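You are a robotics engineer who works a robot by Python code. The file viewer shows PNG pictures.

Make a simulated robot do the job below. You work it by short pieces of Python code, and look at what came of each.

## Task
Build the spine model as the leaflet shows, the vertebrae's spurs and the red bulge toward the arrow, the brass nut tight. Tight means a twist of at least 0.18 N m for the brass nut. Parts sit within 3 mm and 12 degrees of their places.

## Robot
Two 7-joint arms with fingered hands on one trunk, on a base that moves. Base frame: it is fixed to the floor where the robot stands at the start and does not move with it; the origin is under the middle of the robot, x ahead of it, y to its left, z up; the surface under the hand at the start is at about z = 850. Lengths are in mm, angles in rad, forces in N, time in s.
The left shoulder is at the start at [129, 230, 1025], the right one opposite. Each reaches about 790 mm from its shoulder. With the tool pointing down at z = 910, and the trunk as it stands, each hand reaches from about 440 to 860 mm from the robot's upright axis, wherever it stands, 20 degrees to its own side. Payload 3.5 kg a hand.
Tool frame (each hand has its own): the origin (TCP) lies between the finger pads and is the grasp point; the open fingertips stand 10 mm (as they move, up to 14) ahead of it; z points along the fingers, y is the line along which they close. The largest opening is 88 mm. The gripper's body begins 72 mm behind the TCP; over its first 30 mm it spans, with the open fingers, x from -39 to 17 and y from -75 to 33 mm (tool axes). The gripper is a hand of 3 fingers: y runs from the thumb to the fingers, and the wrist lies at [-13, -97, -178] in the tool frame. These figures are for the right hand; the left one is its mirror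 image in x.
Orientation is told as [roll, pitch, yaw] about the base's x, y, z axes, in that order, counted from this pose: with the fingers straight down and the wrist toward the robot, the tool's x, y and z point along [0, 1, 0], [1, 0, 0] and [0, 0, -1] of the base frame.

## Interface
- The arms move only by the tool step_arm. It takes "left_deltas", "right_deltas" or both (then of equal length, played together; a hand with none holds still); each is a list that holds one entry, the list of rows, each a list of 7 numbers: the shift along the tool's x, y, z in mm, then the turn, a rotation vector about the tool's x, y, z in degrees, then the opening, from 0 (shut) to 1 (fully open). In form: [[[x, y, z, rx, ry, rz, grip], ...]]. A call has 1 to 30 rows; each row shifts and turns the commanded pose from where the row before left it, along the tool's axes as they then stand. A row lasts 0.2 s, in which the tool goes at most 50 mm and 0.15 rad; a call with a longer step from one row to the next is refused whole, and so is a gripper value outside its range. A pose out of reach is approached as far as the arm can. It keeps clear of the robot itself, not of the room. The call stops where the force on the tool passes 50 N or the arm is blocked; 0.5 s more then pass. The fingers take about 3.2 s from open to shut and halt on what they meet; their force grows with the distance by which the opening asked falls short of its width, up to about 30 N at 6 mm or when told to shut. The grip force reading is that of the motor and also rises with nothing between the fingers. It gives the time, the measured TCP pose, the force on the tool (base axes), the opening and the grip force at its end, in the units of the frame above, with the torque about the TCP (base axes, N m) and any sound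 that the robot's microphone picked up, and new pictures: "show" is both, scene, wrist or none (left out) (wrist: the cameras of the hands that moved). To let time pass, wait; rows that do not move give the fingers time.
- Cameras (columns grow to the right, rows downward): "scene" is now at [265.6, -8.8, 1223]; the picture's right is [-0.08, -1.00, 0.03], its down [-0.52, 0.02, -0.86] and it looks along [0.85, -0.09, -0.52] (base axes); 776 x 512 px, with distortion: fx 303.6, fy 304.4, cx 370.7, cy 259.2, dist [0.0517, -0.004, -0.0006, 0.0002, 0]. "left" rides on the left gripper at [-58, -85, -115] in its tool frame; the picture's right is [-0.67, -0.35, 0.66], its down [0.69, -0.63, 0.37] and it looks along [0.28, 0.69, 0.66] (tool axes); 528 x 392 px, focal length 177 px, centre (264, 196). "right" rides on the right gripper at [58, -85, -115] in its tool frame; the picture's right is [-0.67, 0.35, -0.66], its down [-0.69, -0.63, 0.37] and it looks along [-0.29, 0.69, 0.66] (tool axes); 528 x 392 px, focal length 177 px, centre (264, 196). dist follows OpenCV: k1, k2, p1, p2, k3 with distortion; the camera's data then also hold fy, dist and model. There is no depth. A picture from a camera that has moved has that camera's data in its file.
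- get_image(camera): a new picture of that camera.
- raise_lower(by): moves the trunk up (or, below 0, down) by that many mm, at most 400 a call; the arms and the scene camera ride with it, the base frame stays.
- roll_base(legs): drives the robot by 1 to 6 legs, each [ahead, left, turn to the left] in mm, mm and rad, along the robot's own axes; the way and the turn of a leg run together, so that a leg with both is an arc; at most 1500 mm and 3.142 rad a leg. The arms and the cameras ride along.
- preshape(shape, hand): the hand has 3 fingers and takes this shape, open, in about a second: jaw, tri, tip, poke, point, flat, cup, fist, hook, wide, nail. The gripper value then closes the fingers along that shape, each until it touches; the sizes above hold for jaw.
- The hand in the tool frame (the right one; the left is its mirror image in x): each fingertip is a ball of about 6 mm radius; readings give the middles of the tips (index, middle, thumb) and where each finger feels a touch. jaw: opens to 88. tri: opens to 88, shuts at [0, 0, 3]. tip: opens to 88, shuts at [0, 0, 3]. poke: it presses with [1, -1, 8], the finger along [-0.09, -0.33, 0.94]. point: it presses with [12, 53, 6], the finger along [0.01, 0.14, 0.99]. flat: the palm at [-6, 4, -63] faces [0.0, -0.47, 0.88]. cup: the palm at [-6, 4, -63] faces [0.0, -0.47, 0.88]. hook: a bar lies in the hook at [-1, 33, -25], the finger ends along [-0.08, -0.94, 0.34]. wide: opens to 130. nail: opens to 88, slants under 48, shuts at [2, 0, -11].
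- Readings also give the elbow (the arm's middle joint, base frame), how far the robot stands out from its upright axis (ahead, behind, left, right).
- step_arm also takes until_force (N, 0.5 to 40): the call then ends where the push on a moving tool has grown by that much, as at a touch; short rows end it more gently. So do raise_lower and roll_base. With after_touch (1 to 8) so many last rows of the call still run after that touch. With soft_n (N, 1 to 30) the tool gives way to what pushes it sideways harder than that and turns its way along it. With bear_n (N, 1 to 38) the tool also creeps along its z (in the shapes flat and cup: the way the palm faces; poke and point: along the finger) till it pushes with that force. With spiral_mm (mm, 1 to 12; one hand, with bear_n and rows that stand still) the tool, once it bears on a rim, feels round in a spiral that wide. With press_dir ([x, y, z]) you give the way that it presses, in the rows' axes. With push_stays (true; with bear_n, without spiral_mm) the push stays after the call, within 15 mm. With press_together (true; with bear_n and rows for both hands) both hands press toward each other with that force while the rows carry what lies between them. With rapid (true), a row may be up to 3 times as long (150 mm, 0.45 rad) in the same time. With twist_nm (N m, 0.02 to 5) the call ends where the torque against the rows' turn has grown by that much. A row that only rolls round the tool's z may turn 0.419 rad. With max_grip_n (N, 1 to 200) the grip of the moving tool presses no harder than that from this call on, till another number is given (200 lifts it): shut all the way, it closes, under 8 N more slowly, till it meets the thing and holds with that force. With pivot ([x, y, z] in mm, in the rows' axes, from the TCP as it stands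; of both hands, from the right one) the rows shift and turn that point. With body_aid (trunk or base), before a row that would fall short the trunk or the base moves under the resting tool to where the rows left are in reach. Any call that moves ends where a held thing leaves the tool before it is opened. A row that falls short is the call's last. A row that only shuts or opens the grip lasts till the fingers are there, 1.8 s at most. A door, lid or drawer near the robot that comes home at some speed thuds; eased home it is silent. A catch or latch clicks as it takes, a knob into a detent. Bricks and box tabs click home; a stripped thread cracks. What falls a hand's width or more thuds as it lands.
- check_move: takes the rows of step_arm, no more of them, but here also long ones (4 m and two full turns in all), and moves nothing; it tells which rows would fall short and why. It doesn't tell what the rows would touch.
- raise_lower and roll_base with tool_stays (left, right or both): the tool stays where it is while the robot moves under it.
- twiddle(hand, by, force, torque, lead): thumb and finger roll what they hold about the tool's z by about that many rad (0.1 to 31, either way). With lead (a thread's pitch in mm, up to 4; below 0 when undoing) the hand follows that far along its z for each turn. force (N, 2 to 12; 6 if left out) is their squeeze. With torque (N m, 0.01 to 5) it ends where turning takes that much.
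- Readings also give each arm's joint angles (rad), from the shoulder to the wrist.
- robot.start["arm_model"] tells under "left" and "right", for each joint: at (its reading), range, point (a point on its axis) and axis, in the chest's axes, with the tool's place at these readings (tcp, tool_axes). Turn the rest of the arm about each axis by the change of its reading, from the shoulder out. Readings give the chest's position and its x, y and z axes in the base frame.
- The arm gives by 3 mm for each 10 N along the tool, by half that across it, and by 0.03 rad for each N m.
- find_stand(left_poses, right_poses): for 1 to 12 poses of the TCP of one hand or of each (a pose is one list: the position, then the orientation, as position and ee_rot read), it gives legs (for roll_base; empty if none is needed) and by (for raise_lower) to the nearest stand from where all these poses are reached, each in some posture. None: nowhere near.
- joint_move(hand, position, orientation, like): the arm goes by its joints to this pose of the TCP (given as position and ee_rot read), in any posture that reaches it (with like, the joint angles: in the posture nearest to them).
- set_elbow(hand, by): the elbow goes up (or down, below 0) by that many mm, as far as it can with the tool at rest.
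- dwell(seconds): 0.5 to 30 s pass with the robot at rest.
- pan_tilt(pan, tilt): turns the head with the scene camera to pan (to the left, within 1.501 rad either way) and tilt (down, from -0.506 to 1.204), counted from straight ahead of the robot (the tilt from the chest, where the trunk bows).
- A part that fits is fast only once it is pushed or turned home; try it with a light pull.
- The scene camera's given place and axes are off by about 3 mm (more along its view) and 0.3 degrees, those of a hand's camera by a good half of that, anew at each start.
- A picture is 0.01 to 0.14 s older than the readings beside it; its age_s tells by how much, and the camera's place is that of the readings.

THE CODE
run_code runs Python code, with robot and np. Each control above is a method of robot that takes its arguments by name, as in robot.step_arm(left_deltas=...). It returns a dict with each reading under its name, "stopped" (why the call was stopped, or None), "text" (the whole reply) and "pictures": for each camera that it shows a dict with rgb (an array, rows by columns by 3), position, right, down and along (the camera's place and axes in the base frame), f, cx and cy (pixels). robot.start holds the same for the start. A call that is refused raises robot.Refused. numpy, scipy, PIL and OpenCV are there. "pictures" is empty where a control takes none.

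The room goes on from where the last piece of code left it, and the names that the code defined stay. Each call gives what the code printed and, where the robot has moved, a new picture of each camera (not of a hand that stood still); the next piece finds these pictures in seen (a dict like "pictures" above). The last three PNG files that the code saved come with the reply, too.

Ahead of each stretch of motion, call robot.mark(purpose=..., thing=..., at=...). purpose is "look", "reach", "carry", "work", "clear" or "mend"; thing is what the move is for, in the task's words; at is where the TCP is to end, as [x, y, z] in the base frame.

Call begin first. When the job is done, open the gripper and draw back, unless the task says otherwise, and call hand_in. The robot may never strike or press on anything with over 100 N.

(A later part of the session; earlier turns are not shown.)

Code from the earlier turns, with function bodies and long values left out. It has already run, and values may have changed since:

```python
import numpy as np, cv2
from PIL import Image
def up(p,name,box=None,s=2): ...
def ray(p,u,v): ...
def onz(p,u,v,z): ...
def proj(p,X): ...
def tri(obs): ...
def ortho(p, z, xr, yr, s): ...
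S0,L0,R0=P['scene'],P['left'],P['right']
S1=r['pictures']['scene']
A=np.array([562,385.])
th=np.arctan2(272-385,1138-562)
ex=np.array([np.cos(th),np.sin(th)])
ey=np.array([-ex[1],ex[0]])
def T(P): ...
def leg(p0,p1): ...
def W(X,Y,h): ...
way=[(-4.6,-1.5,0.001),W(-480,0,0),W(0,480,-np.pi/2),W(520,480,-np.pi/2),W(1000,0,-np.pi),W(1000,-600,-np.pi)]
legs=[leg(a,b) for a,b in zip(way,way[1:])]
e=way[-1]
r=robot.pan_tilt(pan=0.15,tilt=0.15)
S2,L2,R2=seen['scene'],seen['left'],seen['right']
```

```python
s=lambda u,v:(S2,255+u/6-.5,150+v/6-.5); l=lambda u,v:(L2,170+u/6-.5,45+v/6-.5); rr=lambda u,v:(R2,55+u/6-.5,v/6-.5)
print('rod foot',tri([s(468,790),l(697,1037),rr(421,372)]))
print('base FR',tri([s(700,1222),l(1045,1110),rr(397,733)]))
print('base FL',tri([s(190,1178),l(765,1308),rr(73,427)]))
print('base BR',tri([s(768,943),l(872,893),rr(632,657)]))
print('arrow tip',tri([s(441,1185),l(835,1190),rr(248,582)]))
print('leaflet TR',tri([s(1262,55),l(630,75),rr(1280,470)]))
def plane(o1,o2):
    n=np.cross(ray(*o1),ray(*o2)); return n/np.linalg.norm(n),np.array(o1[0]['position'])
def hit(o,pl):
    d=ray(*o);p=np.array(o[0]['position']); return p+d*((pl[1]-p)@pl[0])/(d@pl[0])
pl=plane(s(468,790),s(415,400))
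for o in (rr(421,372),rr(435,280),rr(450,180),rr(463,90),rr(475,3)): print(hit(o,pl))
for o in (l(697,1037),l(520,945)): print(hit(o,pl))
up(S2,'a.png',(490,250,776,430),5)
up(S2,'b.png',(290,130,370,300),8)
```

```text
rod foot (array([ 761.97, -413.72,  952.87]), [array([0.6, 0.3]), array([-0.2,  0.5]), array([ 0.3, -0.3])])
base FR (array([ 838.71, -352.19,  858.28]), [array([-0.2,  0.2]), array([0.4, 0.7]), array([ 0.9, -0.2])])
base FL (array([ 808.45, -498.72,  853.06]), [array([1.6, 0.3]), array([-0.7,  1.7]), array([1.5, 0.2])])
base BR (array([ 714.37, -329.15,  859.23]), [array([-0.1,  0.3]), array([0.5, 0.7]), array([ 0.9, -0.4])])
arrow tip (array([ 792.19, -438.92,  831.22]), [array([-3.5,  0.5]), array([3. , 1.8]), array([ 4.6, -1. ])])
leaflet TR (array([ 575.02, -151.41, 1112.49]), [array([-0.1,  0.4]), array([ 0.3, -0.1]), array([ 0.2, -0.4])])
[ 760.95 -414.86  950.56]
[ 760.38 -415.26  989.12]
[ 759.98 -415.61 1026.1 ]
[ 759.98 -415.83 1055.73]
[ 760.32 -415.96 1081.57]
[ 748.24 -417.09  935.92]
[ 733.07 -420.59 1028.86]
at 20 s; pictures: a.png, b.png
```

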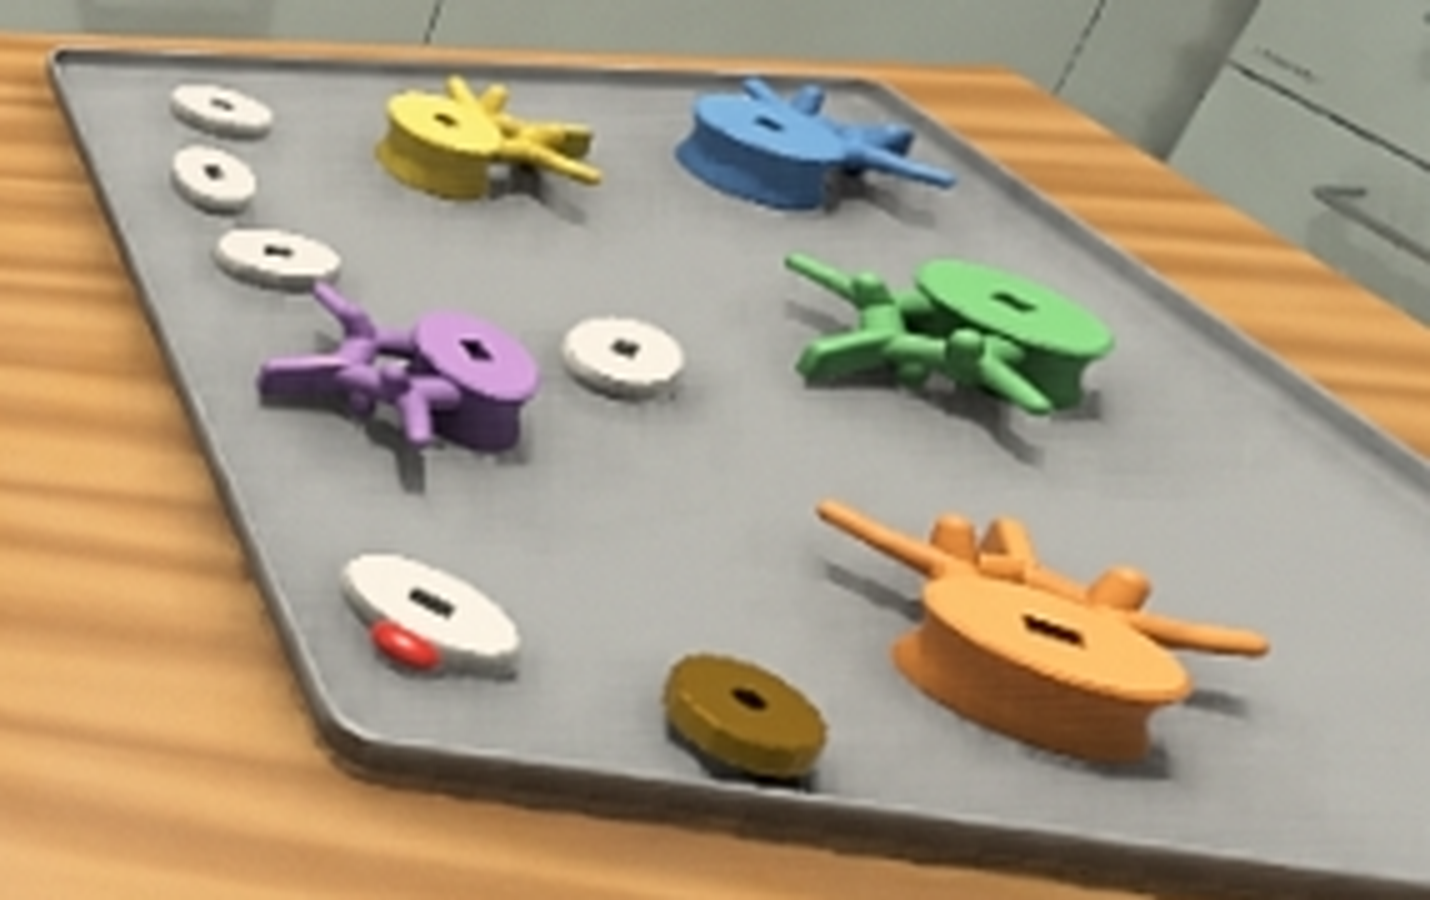

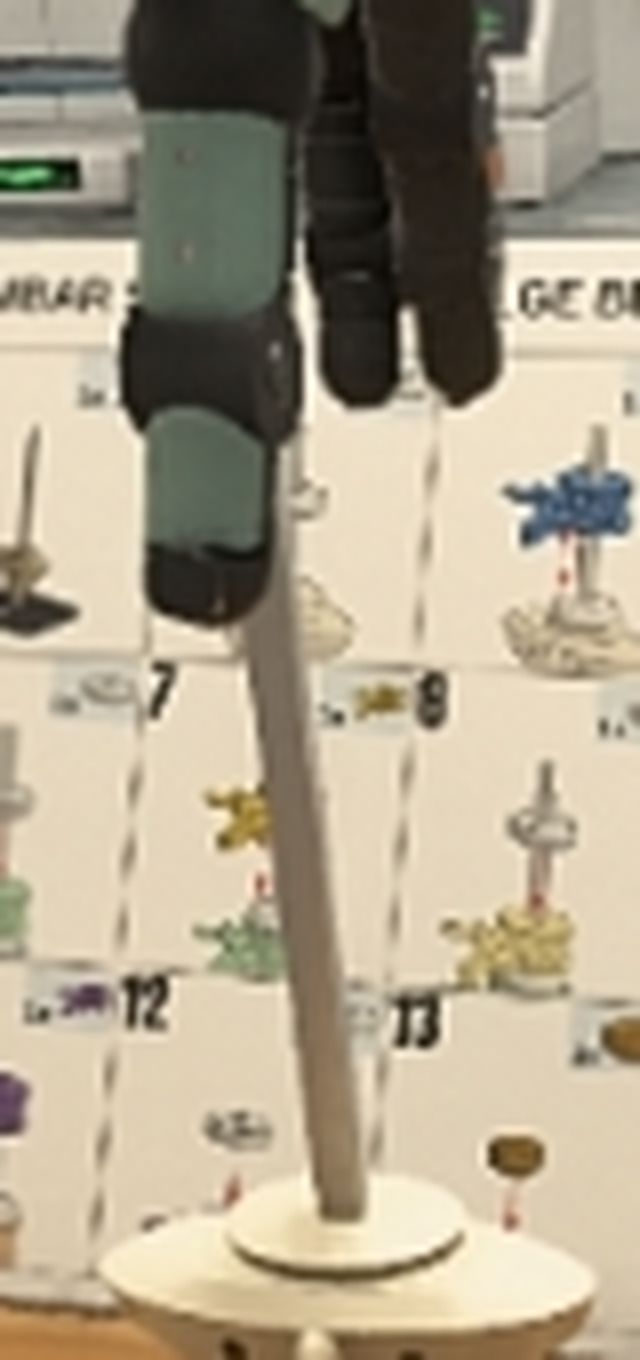

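```python
init={'blue':(490,503,25),'yellow':(863,515,25),'green':(644,291,25),'purple':(1119,256,25),'orange':(975,121,25),'nut':(1142,129,14),
'red':(1261,177,8),'dA':(1065,660,8),'dB':(1162,526,8),'dC':(1169,415,8),'dD':(954,321,8),'dE':(749,130,8)}
pts={k:onz(S0,110+u/5-.5,220+v/5-.5,852+h) for k,(u,v,h) in init.items()}
views={'S0':S0,'L0':L0,'R0':R0,'S1':S1,'S2':S2,'L2':L2,'R2':R2}
def darkc(p,uv,rad=4):
    g=p['rgb'].astype(float).max(2); u,v=np.round(uv).astype(int)
    if not(8<u<g.shape[1]-9 and 8<v<g.shape[0]-9): return None
    bh=cv2.morphologyEx(g,cv2.MORPH_BLACKHAT,cv2.getStructuringElement(cv2.MORPH_ELLIPSE,(7,7)))
    w=bh[v-rad:v+rad+1,u-rad:u+rad+1]; j,i=np.unravel_index(w.argmax(),w.shape); pk=w.max()
    n,lab=cv2.connectedComponents((bh>0.3*pk).astype(np.uint8)); m=lab==lab[v-rad+j,u-rad+i]
    yy,xx=np.nonzero(m); ww=bh[m]-0.25*pk
    return np.array([xx@ww,yy@ww])/ww.sum(),pk,m.sum()
obs=[];tiles=[]
for vn,p in views.items():
    row=[]
    for k,X in pts.items():
        uv=proj(p,X); d=darkc(p,uv)
        t=np.zeros((120,120,3),np.uint8)
        if d is not None:
            c=d[0]; M=np.array([[4,0,60-4*c[0]],[0,4,60-4*c[1]]]); t=cv2.warpAffine(p['rgb'],M,(120,120),flags=cv2.INTER_CUBIC)
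            ok=d[1]>35 and d[2]<70
            cv2.circle(t,(60,60),2,(0,255,0) if ok else (255,0,0),-1)
            if ok: obs.append((vn,k,c))
        row.append(t)
    tiles.append(np.hstack(row))
Image.fromarray(np.vstack(tiles)).save('a.png')
```

```text
at 20 s; pictures: a.png
```

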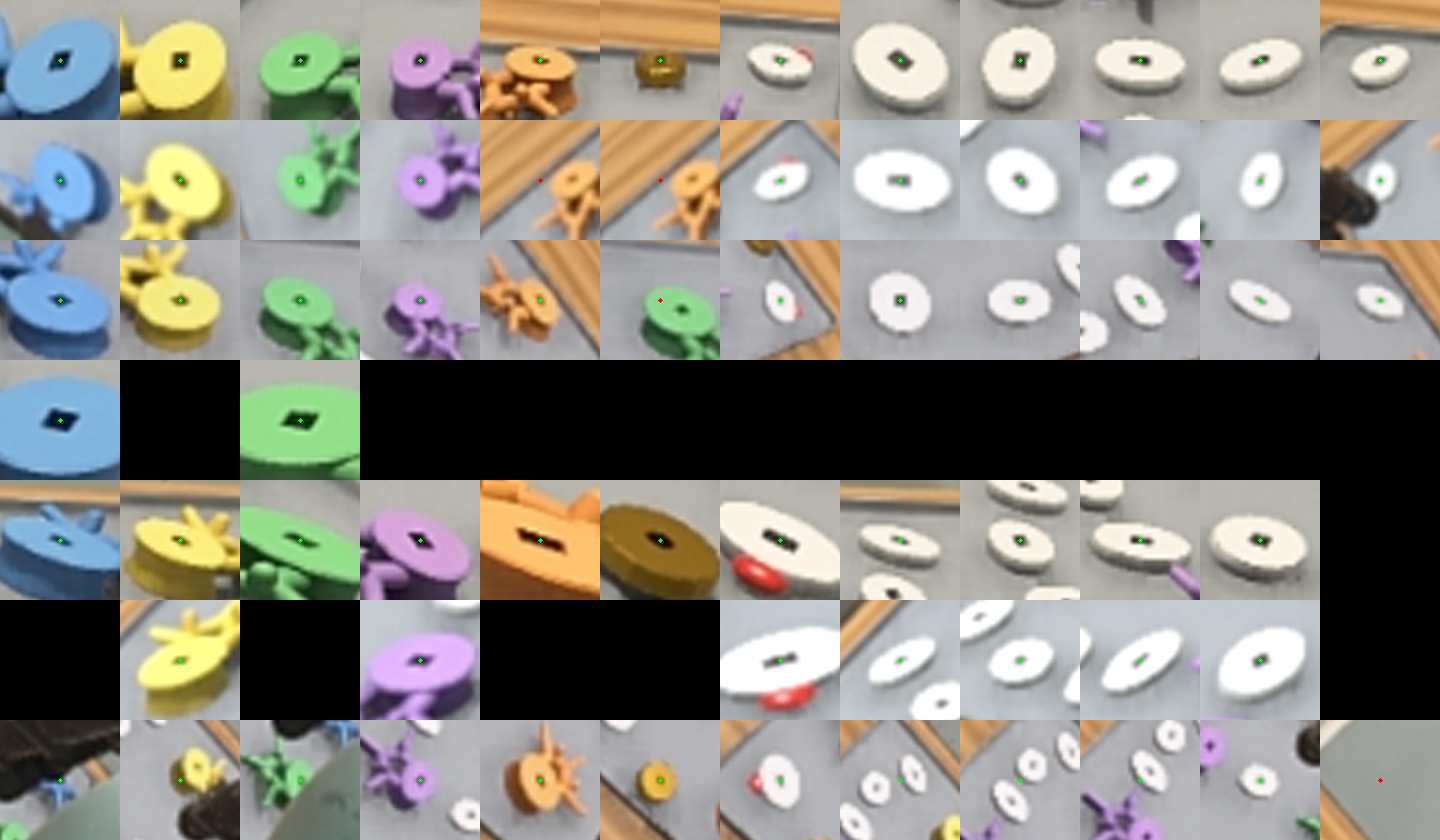

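```python
from scipy.optimize import least_squares
from scipy.spatial.transform import Rotation as Rot
bad={('R2','blue'),('R2','yellow'),('R2','dA'),('R2','dB'),('R2','dC')}
obs=[o for o in obs if (o[0],o[1]) not in bad]
for nm,lst in {'foot':[s(468,790),l(697,1037),rr(421,372)],'FR':[s(700,1222),l(1045,1110),rr(397,733)],'BR':[s(768,943),l(872,893),rr(632,657)],'TR':[s(1262,55),l(630,75),rr(1280,470)]}.items():
    pts[nm]=tri(lst)[0]
    for vn,o in zip(('S2','L2','R2'),lst): obs.append((vn,nm,np.array(o[1:])))
def corr(p,m):
    R=np.stack([p['right'],p['down'],p['along']],1); U,_,Vt=np.linalg.svd(R); R=U@Vt
    q=dict(p); q['position']=np.array(p['position'])+R@m[:3]; R2_=R@Rot.from_rotvec(np.radians(m[3:])).as_matrix()
    q['right'],q['down'],q['along']=R2_.T; return q
def BA(views,obs,pts):
    names=list(pts); vs=list(views)
    sig={'S':np.array([2.5,2.5,4,.3,.3,.3]),'L':np.array([1.5,1.5,2.2,.18,.18,.18])}; sig['R']=sig['L']
    sv=np.array([.5,.5,.5,.06,.06,.06])
    def un(x):
        m={c:x[6*i:6*i+6] for i,c in enumerate('SLR')}; dv={v:x[18+6*i:24+6*i] for i,v in enumerate(vs)}
        o=18+6*len(vs); return m,dv,{n:x[o+3*i:o+3*i+3] for i,n in enumerate(names)}
    def f(x):
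        m,dv,X=un(x); V={v:corr(views[v],m[v[0]]+dv[v]) for v in vs}
        return np.concatenate([(proj(V[v],X[k])-c)/(0.2 if k in init else 0.4) for v,k,c in obs]+[m[c]/sig[c] for c in 'SLR']+[dv[v]/sv for v in vs])
    x0=np.concatenate([np.zeros(18+6*len(vs))]+[pts[n] for n in names])
    R=least_squares(f,x0,loss='soft_l1'); print('rms',np.sqrt(np.mean(R.fun[:2*len(obs)]**2)))
    return un(R.x)
mount,dv,X=BA(views,obs,pts)
print(mount)
for k in dv: print(k,dv[k])
for k in X: print(k,X[k],T(X[k]))
V={v:corr(views[v],mount[v[0]]+dv[v]) for v in views}
rows=[]
for vn in ('S0','S2','L0'):
    t=[ortho(V[vn],X[k][2],(X[k][0]-30,X[k][0]+30),(X[k][1]-30,X[k][1]+30),4)[:240,:240] for k in init]
    rows+= [np.hstack(t[:6]),np.hstack(t[6:])]
Image.fromarray(np.vstack(rows)).save('a.png')
```

```text
rms 0.3987038027762922
{'S': array([-0.12,  1.93,  4.35,  0.13,  0.24, -0.07]), 'L': array([ 0.23,  0.21, -1.7 , -0.02,  0.07, -0.  ]), 'R': array([ 0.66,  0.83, -1.66,  0.  ,  0.1 ,  0.06])}
S0 [-0.    0.18  0.07 -0.02 -0.   -0.01]
L0 [-0.23 -0.16  0.35 -0.01 -0.05 -0.03]
R0 [-0.1   0.37 -0.27 -0.02 -0.03 -0.01]
S1 [ 0.07  0.01 -0.09  0.    0.02 -0.  ]
S2 [-0.07 -0.13  0.07  0.03 -0.01  0.01]
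L2 [ 0.26  0.19 -0.5   0.01  0.07  0.03]
R2 [ 0.17 -0.24  0.18  0.02  0.05  0.02]
blue [656.39 206.45 876.98] [ 126.99 -157.04]
yellow [643.65  89.74 877.06] [ 136.96 -274.02]
green [774.03 192.55 876.88] [ 245.11 -148.03]
purple [791.88  11.73 876.89] [ 297.44 -322.03]
orange [908.93  81.81 876.97] [ 398.81 -230.73]
nut [920.19   3.63 865.41] [ 424.9  -305.28]
red [882.28 -51.78 859.73] [ 398.37 -366.95]
dA [595.54  24.8  860.03] [ 102.26 -347.01]
dB [651.99  -4.94 860.15] [ 163.38 -365.33]
dC [709.83  -7.76 860.11] [ 220.67 -356.96]
dD [772.63  77.13 859.92] [ 265.96 -261.56]
dE [933.53 190.52 860.9 ] [ 402.02 -119.32]
foot [ 764.88 -411.44  955.26] [ 352.41 -742.49]
FR [ 842.36 -349.98  863.65] [ 416.61 -667.26]
BR [ 718.12 -327.07  863.25] [ 290.29 -668.7 ]
TR [ 573.93 -149.77 1112.27] [ 114.66 -522.47]
at 20 s; pictures: a.png
```

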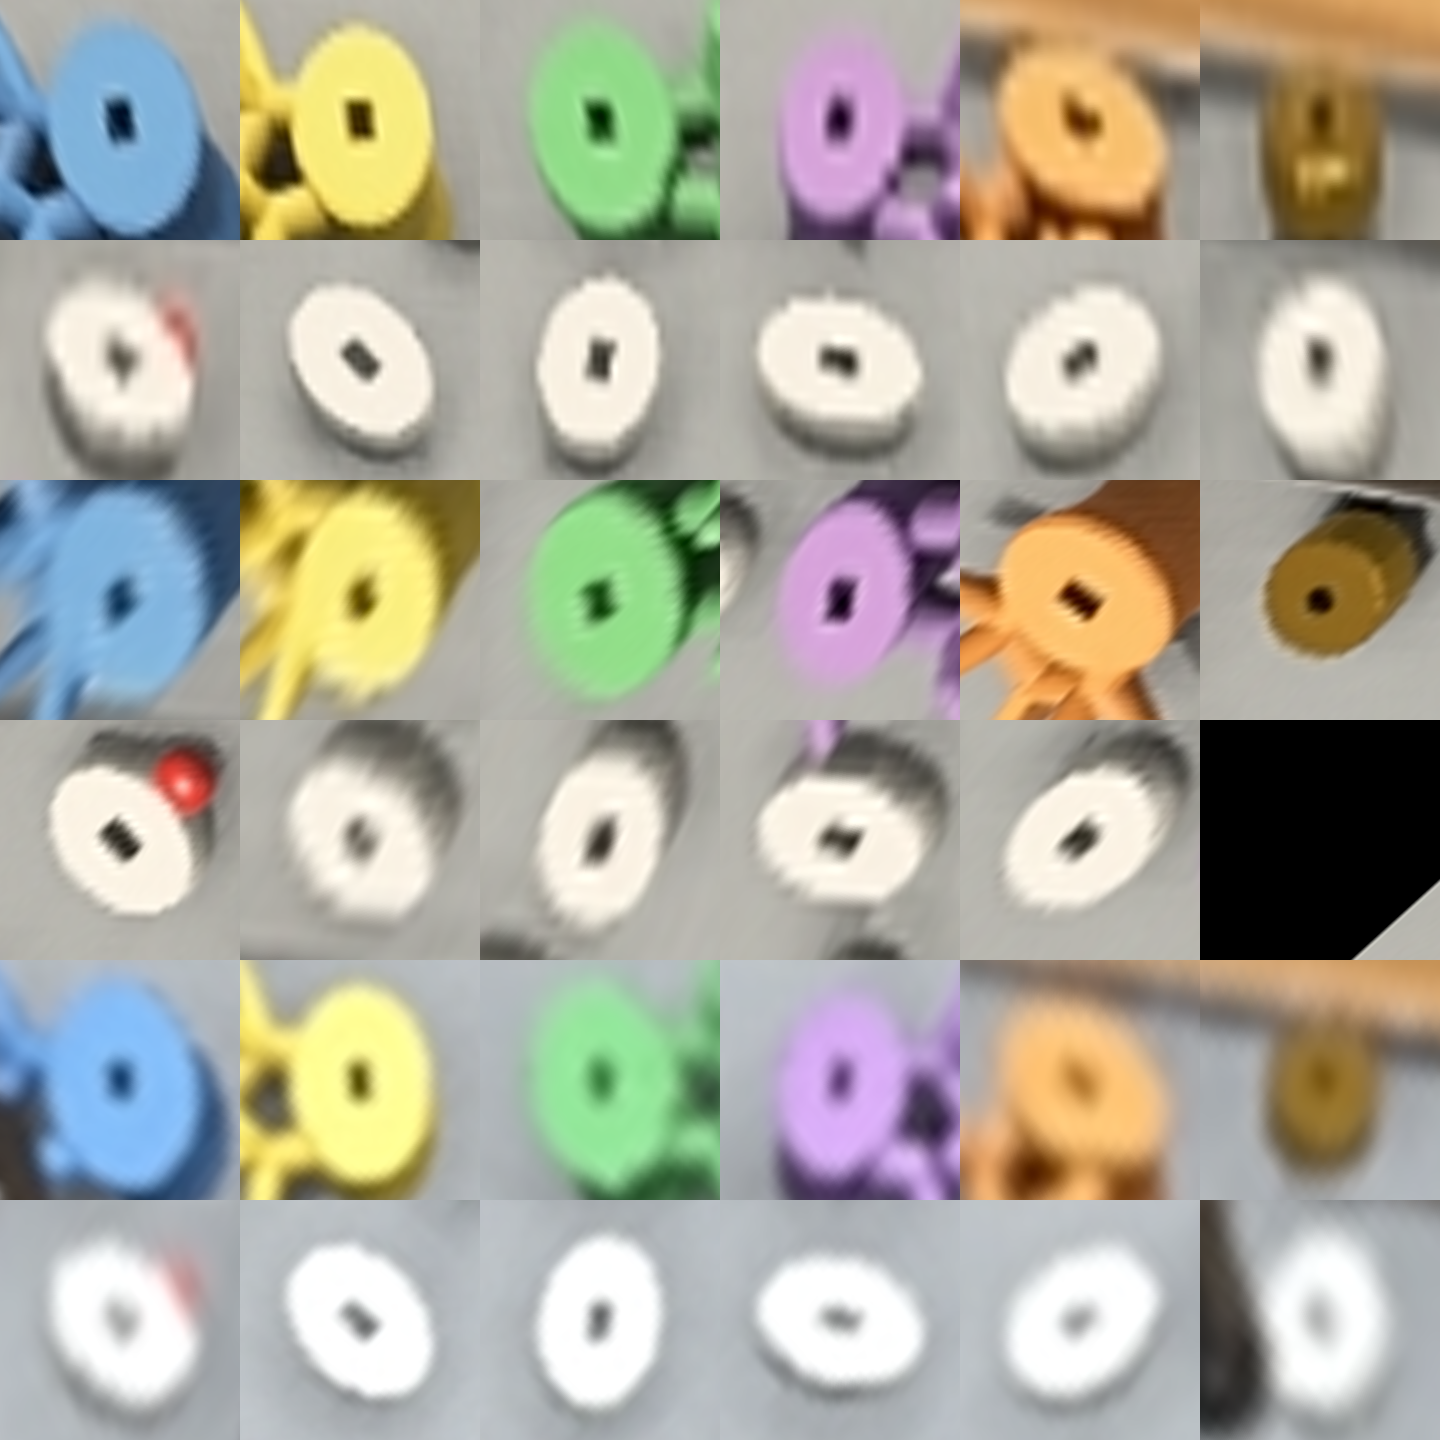

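```python
from scipy.ndimage import map_coordinates as mc
def samp(p,uv):
    im=p['rgb'].astype(float); return np.stack([mc(im[...,c],[uv[...,1],uv[...,0]],order=1,mode='nearest') for c in range(3)],-1)
def ell(c,R,a,b,t): return c+np.outer(a*np.cos(t),R[:,0])+np.outer(b*np.sin(t),R[:,1])
def edges(p,c,R,a,b,n=72,rng=2.5,thr=12):
    t=np.arange(n)*2*np.pi/n; uv=proj(p,ell(c,R,a,b,t)); tg=proj(p,ell(c,R,a,b,t+.01))-uv
    nr=np.stack([tg[:,1],-tg[:,0]],1); nr/=np.linalg.norm(nr,axis=1)[:,None]+1e-12
    nr*=np.sign(((uv-proj(p,c))*nr).sum(1))[:,None]
    col=np.median(samp(p,proj(p,ell(c,R,a*.62,b*.62,t))),0)
    ss=np.arange(-rng-1.5,rng+1.51,.1); out=[]; H,Wd=p['rgb'].shape[:2]
    for i in range(n):
        if not(4<uv[i,0]<Wd-5 and 4<uv[i,1]<H-5): continue
        pr=samp(p,uv[i]+ss[:,None]*nr[i]); g=np.linalg.norm(pr[10:]-pr[:-10],axis=1); sm=ss[5:-5]
        g=np.convolve(g,np.ones(5)/5,'same')
        cand=[j for j in range(10,len(g)-10) if g[j]>=g[j-1] and g[j]>g[j+1] and g[j]>thr and np.linalg.norm(pr[j+5-14]-col)<max(25,0.35*g[j])]
        if not cand: continue
        j=max(cand,key=lambda j:g[j]); out.append((t[i],uv[i]+sm[j]*nr[i],nr[i]))
    return out
def Rz(d): return Rot.from_euler('z',d,degrees=True).as_matrix()
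def fitflat(ps,c,yaw,a,b,fixab=False,fixz=True,rng=2.5):
    x=np.array([*c,yaw,a,b],float); x0=x.copy()
    for it in range(3):
        E=[(p,edges(p,x[:3],Rz(x[3]),x[4],x[5],rng=rng if it==0 else 1.5)) for p in ps]; E=[(p,[np.array(z) for z in zip(*e)]) for p,e in E if len(e)>5]
        def f(x): return np.concatenate([((proj(p,ell(x[:3],Rz(x[3]),x[4],x[5],e[0]))-e[1])*e[2]).sum(1) for p,e in E]+[[(x[2]-x0[2])*(30 if fixz else 0)],(x[4:]-x0[4:])*(30 if fixab else 0)])
        R=least_squares(f,x,loss='cauchy',f_scale=.25); x=R.x
    return x,len(R.fun),np.median(np.abs(R.fun))
y0={'blue':(12,27,19),'yellow':(6,25,17.5),'green':(18,26,18),'purple':(-12,23,16),'orange':(50,24,17),'red':(42,21,15),'dA':(43,21,15),'dB':(-12,21,15),'dC':(75,21,15),'dD':(-50,21,15),'dE':(0,21,15)}
part={}
for k,(yw,a,b) in y0.items():
    x,n,e=fitflat([V[v] for v in ('S0','S1','S2','L0','L2','R0') if 0<proj(V[v],X[k])[0]],X[k],yw,a,b); part[k]=x; print(k,x,n,round(e,2),x[:3]-X[k])
print(fitflat([V['S2']],X['nut'],0,13.5,13.5))
Image.fromarray(ortho(V['S0'],871,(560,980),(-90,310),3)).save('a.png')
Image.fromarray(ortho(V['S2'],871,(560,980),(-90,310),3)).save('b.png')
```

```text
blue [655.24 205.6  876.97  12.06  26.14  18.45] 393 0.3 [-1.15 -0.86 -0.01]
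yellow [643.59  89.91 875.63   3.7   24.75  17.56] 352 0.19 [-0.06  0.16 -1.43]
green [772.95 191.87 876.87  11.08  24.86  17.66] 379 0.2 [-1.08 -0.68 -0.  ]
purple [791.88  11.07 876.89 -10.29  21.68  15.74] 363 0.22 [-0.   -0.66 -0.01]
orange [907.54  81.24 876.97  48.07  23.76  16.54] 263 0.2 [-1.4  -0.57 -0.  ]
red [881.98 -51.94 859.73  39.6   20.94  15.23] 363 0.19 [-0.3  -0.16 -0.  ]
dA [595.59  24.64 860.03  39.05  20.91  15.26] 363 0.2 [ 0.05 -0.15 -0.  ]
dB [651.94  -4.79 860.14  -9.44  21.21  14.94] 363 0.19 [-0.06  0.16 -0.  ]
dC [709.81  -7.64 860.1   74.08  20.69  15.5 ] 363 0.2 [-0.01  0.13 -0.  ]
dD [772.75  76.65 859.91 -50.89  21.06  15.39] 363 0.2 [ 0.12 -0.48 -0.  ]
dE [932.61 190.14 860.9   -3.33  21.73  15.11] 213 0.18 [-0.91 -0.38 -0.  ]
(array([920.64,   2.52, 865.41,   0.47,  14.5 ,  15.26]), 71, np.float64(0.15643818537020263))
at 20 s; pictures: a.png, b.png
```

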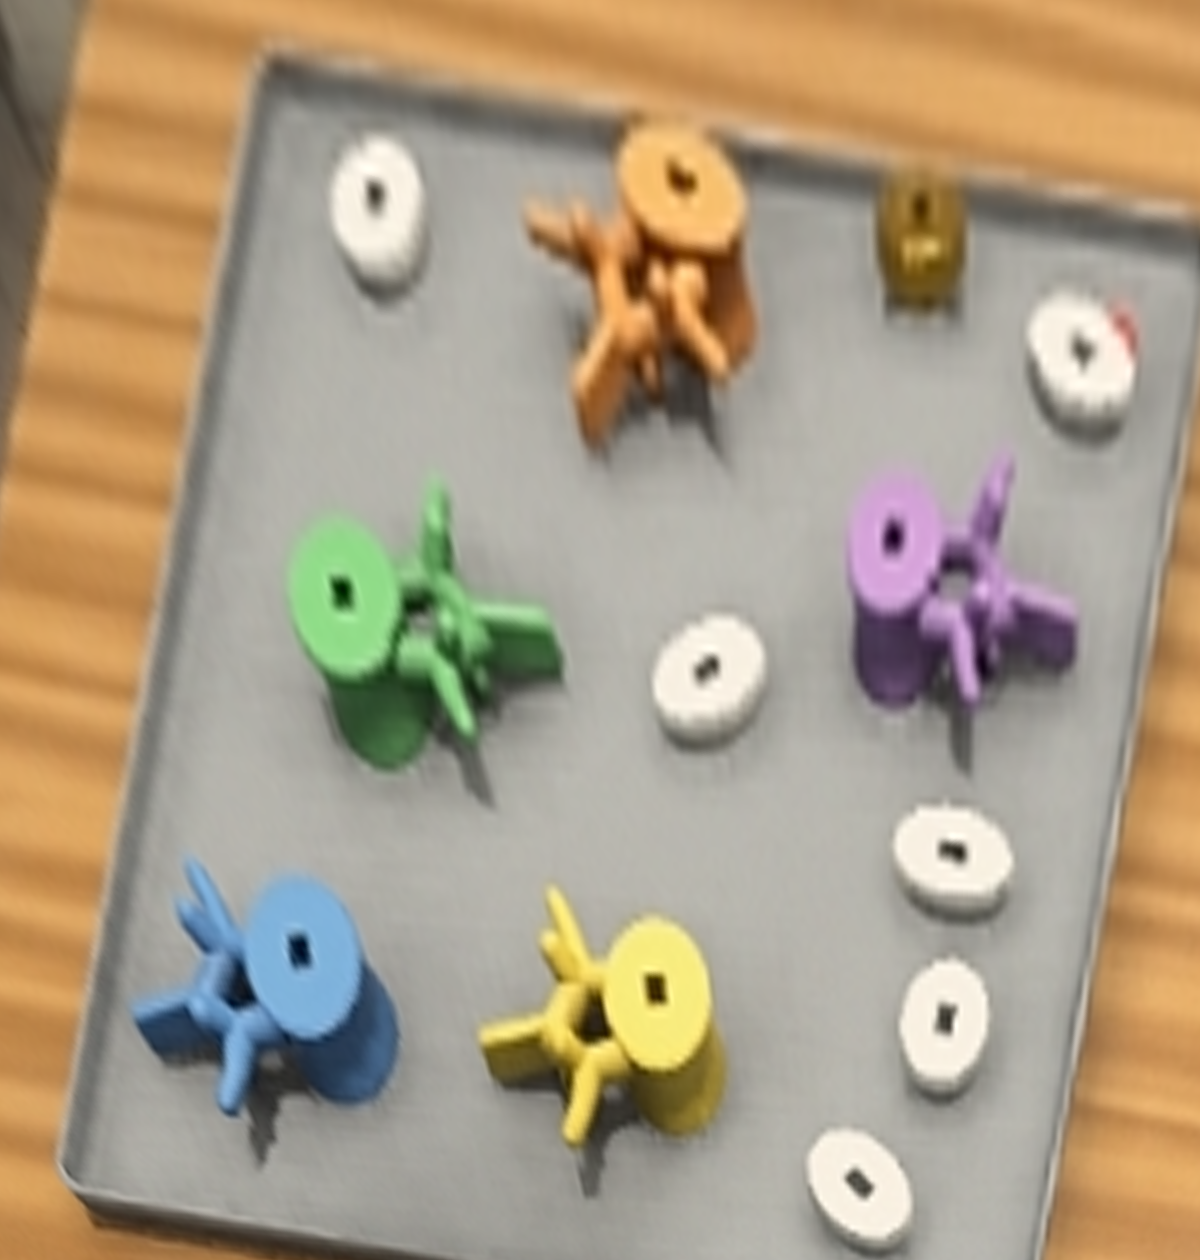

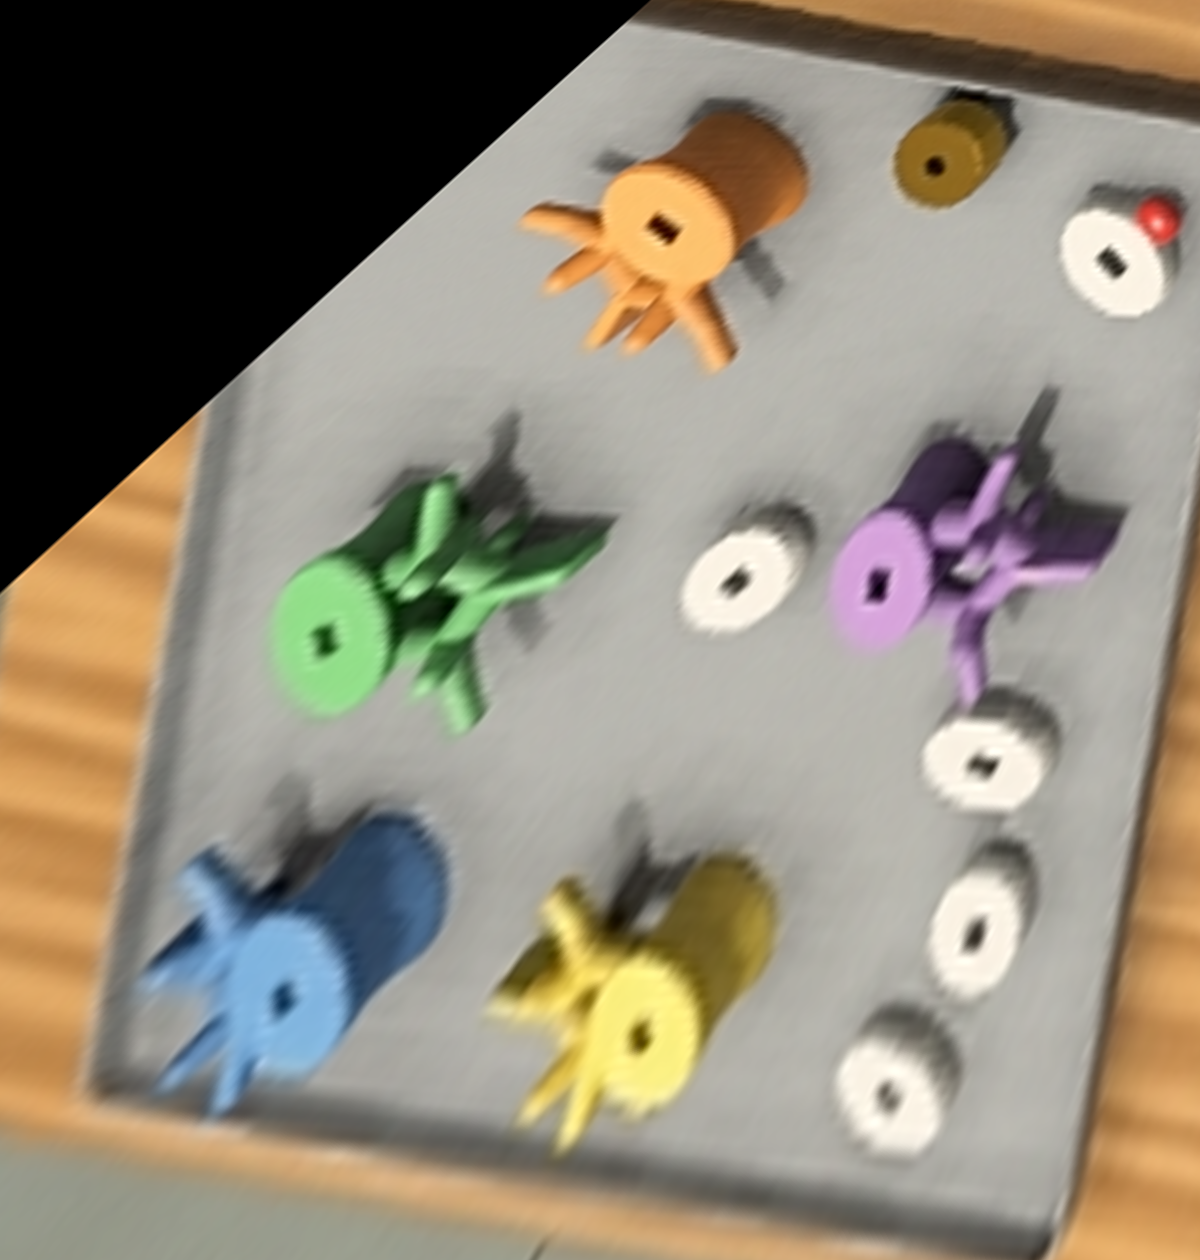

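```python
R00=np.array([[0,1,0],[1,0,0],[0,0,-1.]]).T
def e2R(e): return Rot.from_euler('xyz',e).as_matrix()@R00
def R2e(R): return Rot.from_matrix(R@R00.T).as_euler('xyz')
def G(yaw,tilt):
    # tool y at azimuth yaw; world-up in tool = (sin tilt,0,-cos tilt)
    return Rz(yaw)@R00@Rot.from_euler('y',tilt,degrees=True).as_matrix()
print(G(10,30).T@[0,0,1])
def pose(p,R): return [float(v) for v in (*p,*R2e(R))]
AM=robot.start['arm_model']
def rv(a,t):
    K=np.array([[0,-a[2],a[1]],[a[2],0,-a[0]],[-a[1],a[0],0]]); return np.eye(3)+np.sin(t)*K+(1-np.cos(t))*K@K
AMn={h:{k:np.array(v,float) for k,v in AM[h].items()} for h in AM}
for h in AMn: AMn[h]['axis']/=np.linalg.norm(AMn[h]['axis'],axis=1)[:,None]
def fk(h,q):
    m=AMn[h]; R=np.eye(3); t=np.zeros(3); ax=[];pt=[]
    for i in range(7):
        ax.append(R@m['axis'][i]); pt.append(R@m['point'][i]+t)
        Q=rv(m['axis'][i],q[i]-m['at'][i]); t=t+R@(m['point'][i]-Q@m['point'][i]); R=R@Q
    return R@m['tcp']+t,R@m['tool_axes'].T,np.array(ax),np.array(pt)
st=r
rod=np.array([764.5,-412.])
for hand in ('right','left'):
  for yw in (79.5,169.5,259.5):
    for tl in (30,-30):
        ps=[pose([*rod,z],G(yw,tl)) for z in (1175,1060,960)]
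        o=robot.find_stand(**{hand+'_poses':ps}); print(hand,yw,tl,o['text'].replace('\n',' | '))
```

```text
[ 0.5   0.   -0.87]
right 79.5 30 legs: [[150.0, 300.0, 0.0]] | by: 0.0
right 79.5 -30 legs: [[150.0, 150.0, 0.0], [0.0, 0.0, 1.047]] | by: 100.0
right 169.5 30 legs: [[150.0, 150.0, 0.0]] | by: 0.0
right 169.5 -30 legs: [[150.0, 150.0, 0.0], [0.0, 0.0, 0.262]] | by: 100.0
right 259.5 30 legs: [[150.0, 0.0, 0.0], [0.0, 0.0, 1.047]] | by: 100.0
right 259.5 -30 legs: [[150.0, 150.0, 0.0]] | by: 100.0
left 79.5 30 legs: [[150.0, 0.0, 0.0]] | by: 0.0
left 79.5 -30 legs: [[150.0, 75.0, 0.0], [0.0, 0.0, -1.047]] | by: 100.0
left 169.5 30 legs: [[150.0, 0.0, 0.0]] | by: 0.0
left 169.5 -30 legs: [[150.0, 0.0, 0.0]] | by: 0.0
left 259.5 30 legs: [[150.0, 75.0, 0.0], [0.0, 0.0, -1.047]] | by: 0.0
left 259.5 -30 legs: [[150.0, -75.0, 0.0]] | by: 0.0
at 20 s; pictures: scene
```

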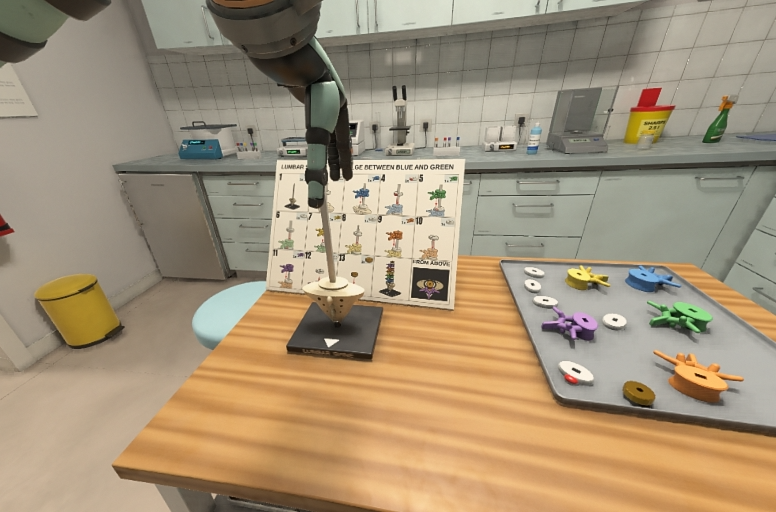

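```python
def rvb(a,t):
    K=np.array([[0,-a[2],a[1]],[a[2],0,-a[0]],[-a[1],a[0],0]]); return np.eye(3)+np.sin(t)[:,None,None]*K+(1-np.cos(t))[:,None,None]*(K@K)
def fkb(h,q):
    m=AMn[h]; n=len(q); R=np.tile(np.eye(3),(n,1,1)); t=np.zeros((n,3)); ax=[];pt=[]
    for i in range(7):
        ax.append(R@m['axis'][i]); pt.append(R@m['point'][i]+t)
        Q=rvb(m['axis'][i],q[:,i]-m['at'][i]); t=t+np.einsum('nij,nj->ni',R,m['point'][i]-Q@m['point'][i]); R=R@Q
    return R@m['tcp']+t,R@m['tool_axes'].T,np.stack(ax,1),np.stack(pt,1)
def ikb(h,P,RR,q,it=60):
    m=AMn[h]; lo,hi=m['range'].T; lo=lo+.05; hi=hi-.05; lo[3]=.35; q=q.copy()
    for k in range(it):
        p,R,ax,pt=fkb(h,q); e=np.concatenate([(P-p)/200,Rot.from_matrix(RR@R.transpose(0,2,1)).as_rotvec()],1)
        J=np.concatenate([np.cross(ax,p[:,None]-pt)/200,ax],2).transpose(0,2,1)
        for rep in range(2):
            dq=np.einsum('nji,nj->ni',J,np.linalg.solve(J@J.transpose(0,2,1)+.003*np.eye(6),e[...,None])[...,0])
            blk=((q<=lo)&(dq<0))|((q>=hi)&(dq>0)); J=J*(~blk)[:,None,:]
        dq*=np.minimum(1,.4/(np.abs(dq).max(1,keepdims=True)+1e-9)); q=np.clip(q+dq,lo,hi)
    return q,np.linalg.norm(e,axis=1)*200
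def chest(base,cx=75,cz=1009,pitch=19.1):
    Rb=Rz(np.degrees(base[2])); return np.array([base[0],base[1],0])+Rb@[cx,0,cz],Rb@Rot.from_euler('y',pitch,degrees=True).as_matrix()
rng_=np.random.default_rng(0)
def feas(h,ch,poses,ns=8):
    c,Rc=ch; P=np.repeat([(np.array(p)-c)@Rc for p,R in poses],ns,0); RR=np.repeat([Rc.T@R for p,R in poses],ns,0)
    lo,hi=AMn[h]['range'].T; q,e=ikb(h,P,RR,lo+(hi-lo)*(.15+.7*rng_.random((len(P),7))))
    return e.reshape(-1,ns).min(1)
spur={'blue':102,'yellow':95,'green':-78,'purple':-100.5,'orange':139,'red':-50}
import time;t0=time.time()
for hand,bs in (('right',[(890,-450,0),(890,-600,0),(890,-750,0),(890,-900,0),(890,-900,-25)]),('left',[(890,-600,0),(890,-350,0),(890,-150,0)])):
  for bx,by,bh in bs:
    ch=chest(W(bx,by,np.pi+np.radians(bh))); print(hand,bx,by,bh)
    for yw in (79.5,169.5,259.5):
        for tl in (30,-30):
            ps=[([*rod,z],G(yw,tl)) for z in (1175,1060,960)]; nm=['hi','mid','lo']
            for k in part:
                if k in spur: ps.append((X[k],G(yw+spur[k]+10.5,tl))); nm.append(k)
                else:
                    for f in (90,-90): ps.append((X[k],G(yw+part[k][3]+f+10.5,tl))); nm.append(k+('+' if f>0 else '-'))
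            e=feas(hand,ch,ps); print('  ',yw,tl,' '.join(n for n,x in zip(nm,e) if x<1))
print(time.time()-t0)
```

```text
right 890 -450 0
   79.5 30 yellow green orange red dB+ dC- dD+ dE+ dE-
   79.5 -30 blue yellow purple orange red dA+ dB+ dC+ dD+ dD- dE+ dE-
   169.5 30 mid lo green purple orange red dA- dB- dC- dD+ dD- dE+ dE-
   169.5 -30 yellow green purple orange dB+ dC- dD+ dE+ dE-
   259.5 30 green purple orange red dB- dC+ dD- dE+ dE-
   259.5 -30 mid lo green purple orange red dA- dB- dC- dD+ dD- dE+ dE-
right 890 -600 0
   79.5 30 lo green purple orange red dB+ dC- dD+ dE+ dE-
   79.5 -30 blue yellow purple orange red dA+ dB+ dC+ dD+ dD- dE+ dE-
   169.5 30 hi mid lo green purple orange red dA- dB- dC- dD+ dD- dE+ dE-
   169.5 -30 mid lo green purple orange red dB+ dC- dD+ dE+ dE-
   259.5 30 lo green purple orange red dB- dC+ dD- dE+ dE-
   259.5 -30 hi mid lo green purple orange red dA- dB- dC- dD+ dD- dE+ dE-
right 890 -750 0
   79.5 30 hi mid lo purple orange red dB+ dC- dD+ dE+ dE-
   79.5 -30 yellow orange red dA+ dB+ dC+ dD+ dE+
   169.5 30 hi mid lo green purple orange red dA- dB- dC- dD- dE-
   169.5 -30 hi mid lo purple orange red dB+ dC- dD+ dE+ dE-
   259.5 30 mid lo purple orange red dB- dC+ dD- dE+ dE-
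   259.5 -30 hi mid lo green purple orange red dA- dB- dC- dD- dE-
right 890 -900 0
   79.5 30 hi mid lo red dC- dD+
   79.5 -30 mid lo orange red dB+ dD+ dE+
   169.5 30 hi mid lo purple red dB- dC- dD- dE-
   169.5 -30 hi mid lo red dC- dD+
   259.5 30 mid lo purple orange red dC+ dD-
   259.5 -30 hi mid lo purple red dB- dD- dE-
right 890 -900 -25
   79.5 30 hi red dC-
   79.5 -30 orange dE+
   169.5 30 hi mid lo purple red dE-
   169.5 -30 hi mid lo red dC-
   259.5 30 orange dC+
   259.5 -30 hi mid lo purple red dE-
left 890 -600 0
   79.5 30 hi mid lo red
   79.5 -30 mid lo
   169.5 30 hi lo purple red
   169.5 -30 hi mid lo red dC-
   259.5 30 mid lo orange
   259.5 -30 hi lo purple red
left 890 -350 0
   79.5 30 hi mid lo purple red dB+ dC- dD+ dE-
   79.5 -30 lo yellow orange red dA+ dB+ dC+ dD+ dE+
   169.5 30 hi mid lo green purple orange red dA- dB- dC- dD- dE-
   169.5 -30 hi mid lo purple red dB+ dC- dD+ dE-
   259.5 30 hi mid lo purple orange red dB- dC+ dD- dE+
   259.5 -30 hi mid lo green purple orange red dA- dB- dC- dD- dE-
left 890 -150 0
   79.5 30 lo yellow green purple red dB+ dC- dD+ dE-
   79.5 -30 blue yellow orange red dA+ dB+ dC+ dD+ dD- dE+ dE-
   169.5 30 hi mid lo green purple orange red dA- dB- dC- dD+ dD- dE+ dE-
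   169.5 -30 mid lo green purple orange red dB+ dC- dD+ dE+ dE-
   259.5 30 mid lo green purple orange red dB- dC+ dD- dE+ dE-
   259.5 -30 hi mid lo green purple orange dA- dB- dC- dD+ dD- dE-
3.853731870651245
at 20 s; pictures: none, as the robot has not moved
```

```python
from scipy.spatial.transform import Slerp
from scipy.ndimage import gaussian_filter1d
def cur(h='right'): return np.array(st[h+'_position'],float),e2R(st[h+'_ee_rot'])
def rows_from(Ps,Rs,gs):
    return [[*map(float,Rs[i].T@(Ps[i+1]-Ps[i])),*map(float,np.degrees(Rot.from_matrix(Rs[i].T@Rs[i+1]).as_rotvec())),float(gs[i+1])] for i in range(len(Ps)-1)]
def plan(wps,g,h='right',start=None,v=42,w=0.135,sm=1.0,g0=None,ease=True):
    p0,R0_=start or cur(h); P=np.array([p0]+[x[0] for x in wps],float); Q=Rot.from_matrix([R0_]+[x[1] for x in wps])
    dt=np.maximum(np.maximum(np.linalg.norm(np.diff(P,axis=0),axis=1)/v,(Q[:-1].inv()*Q[1:]).magnitude()/w),1e-3); tk=np.r_[0,np.cumsum(dt)]
    tt=np.linspace(0,tk[-1],400); tt[-1]=tk[-1]; Pd=np.stack([np.interp(tt,tk,P[:,i]) for i in range(3)],1)
    if len(wps)>1 and sm>0:
        ext=np.vstack([2*Pd[0]-Pd[:0:-1],Pd,2*Pd[-1]-Pd[-2::-1]]); Pd=gaussian_filter1d(ext,min(90,sm*400/tk[-1]),axis=0)[399:799]
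    n=int(np.ceil(tk[-1]+(1 if ease and tk[-1]>1 else 0))); wt=np.ones(n)
    if ease and n>2: wt[0]=wt[-1]=.5
    ts=np.clip(np.r_[0,np.cumsum(wt)]/wt.sum()*tk[-1],0,tk[-1])
    Ps=np.stack([np.interp(ts,tt,Pd[:,i]) for i in range(3)],1); Rs=Slerp(tk,Q)(ts).as_matrix()
    plan.P,plan.R=Ps,Rs
    return rows_from(Ps,Rs,np.full(n+1,g))
def rep(r,h='right'):
    skip=('joint','elbow','trunk','stands','chest','head','robot x','shape','left' if h=='right' else 'right')
    print(' | '.join(x for x in r['text'].split('\n') if not any(k in x.split(':')[0] for k in skip)))
def go(rows,h='right',**kw):
    global st
    st=robot.step_arm(**{h+'_deltas':[rows]},**kw); rep(st,h); return st
def chk(rows,h='right'): print(robot.check_move(**{h+'_deltas':[rows]})['text'])
def base(): return tuple(st['robot x, y, heading'])
def RB(p,b=None):
    b=b or base(); return np.array([b[0],b[1],0])+Rz(np.degrees(b[2]))@np.array(p,float)
print('table edge',T(onz(V['S2'],112,466,850)),T(onz(V['R2'],263,343,850)),T(base()))
hd=np.degrees(base()[2]); tgt=RB([400,340,1225])
rw=plan([(tgt,G(hd-25,0))],1,'left'); chk(rw,'left')
```

```text
table edge [ 618.96 -940.74] [603.2    5.98] [1042.63 -552.82]
left hand would fall short: row 8 (row 8: joint 1, 5 at its end (1 is at the shoulder); short by 16.0 mm and 0.017 rad; another posture of the arm reaches the last pose; with body_aid the robot looks for a place from which the rows are in reach)
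left fingertips at the last pose, as now bent (base frame): [[997.0, -608.0, 1224.0], [989.0, -619.0, 1223.0], [1077.0, -666.0, 1225.0]]
at 20 s; pictures: scene
```

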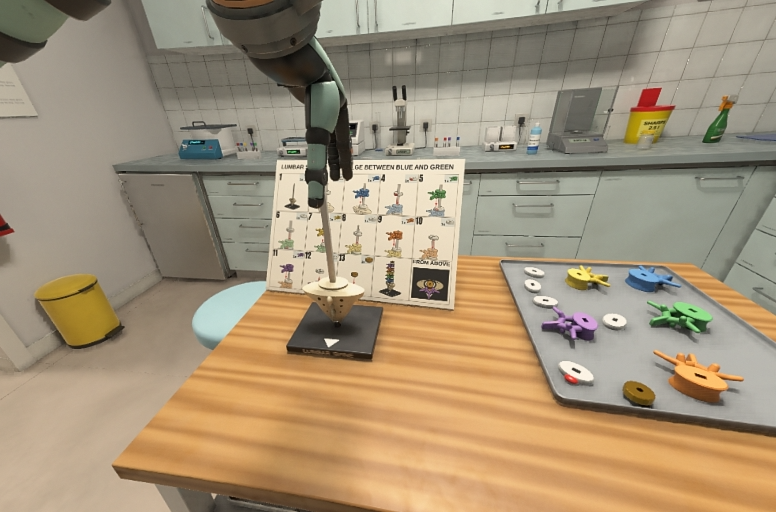

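```python
tgt=RB([425,325,1135])
rw=plan([(tgt,G(hd-35,0))],1,'left'); t=robot.check_move(left_deltas=[rw])['text']; print(t)
if 'short' not in t:
    robot.mark(purpose="clear",thing="the stand's rod",at=list(map(float,tgt)))
    go(rw,'left',show='both'); S3,L3=st['pictures']['scene'],st['pictures']['left']
    up(S3,'a.png',(280,130,360,300),8); up(S3,'b.png',(255,140,475,320),6)
```

```text
every row is in reach
left fingertips at the last pose, as now bent (base frame): [[981.0, -583.0, 1134.0], [970.0, -593.0, 1133.0], [1049.0, -655.0, 1135.0]]
time_s: 22.2 | left_position: [1013.7, -620.3, 1135.5] | left_ee_rot: [-0.005, 0.0, 2.39] | left_ft_force: [-0.3, 0.3, -0.2] | left_ft_torque: [0.01, 0.01, -0.03] | left_grip_width: 87.5 | left_grip_force: 0.0 | left_fingertips: [[-5.1, 49.3, 2.3], [8.2, 49.9, 3.1], [0.0, -50.0, 0.9]]
at 22 s; pictures: scene, left, a.png, b.png
```

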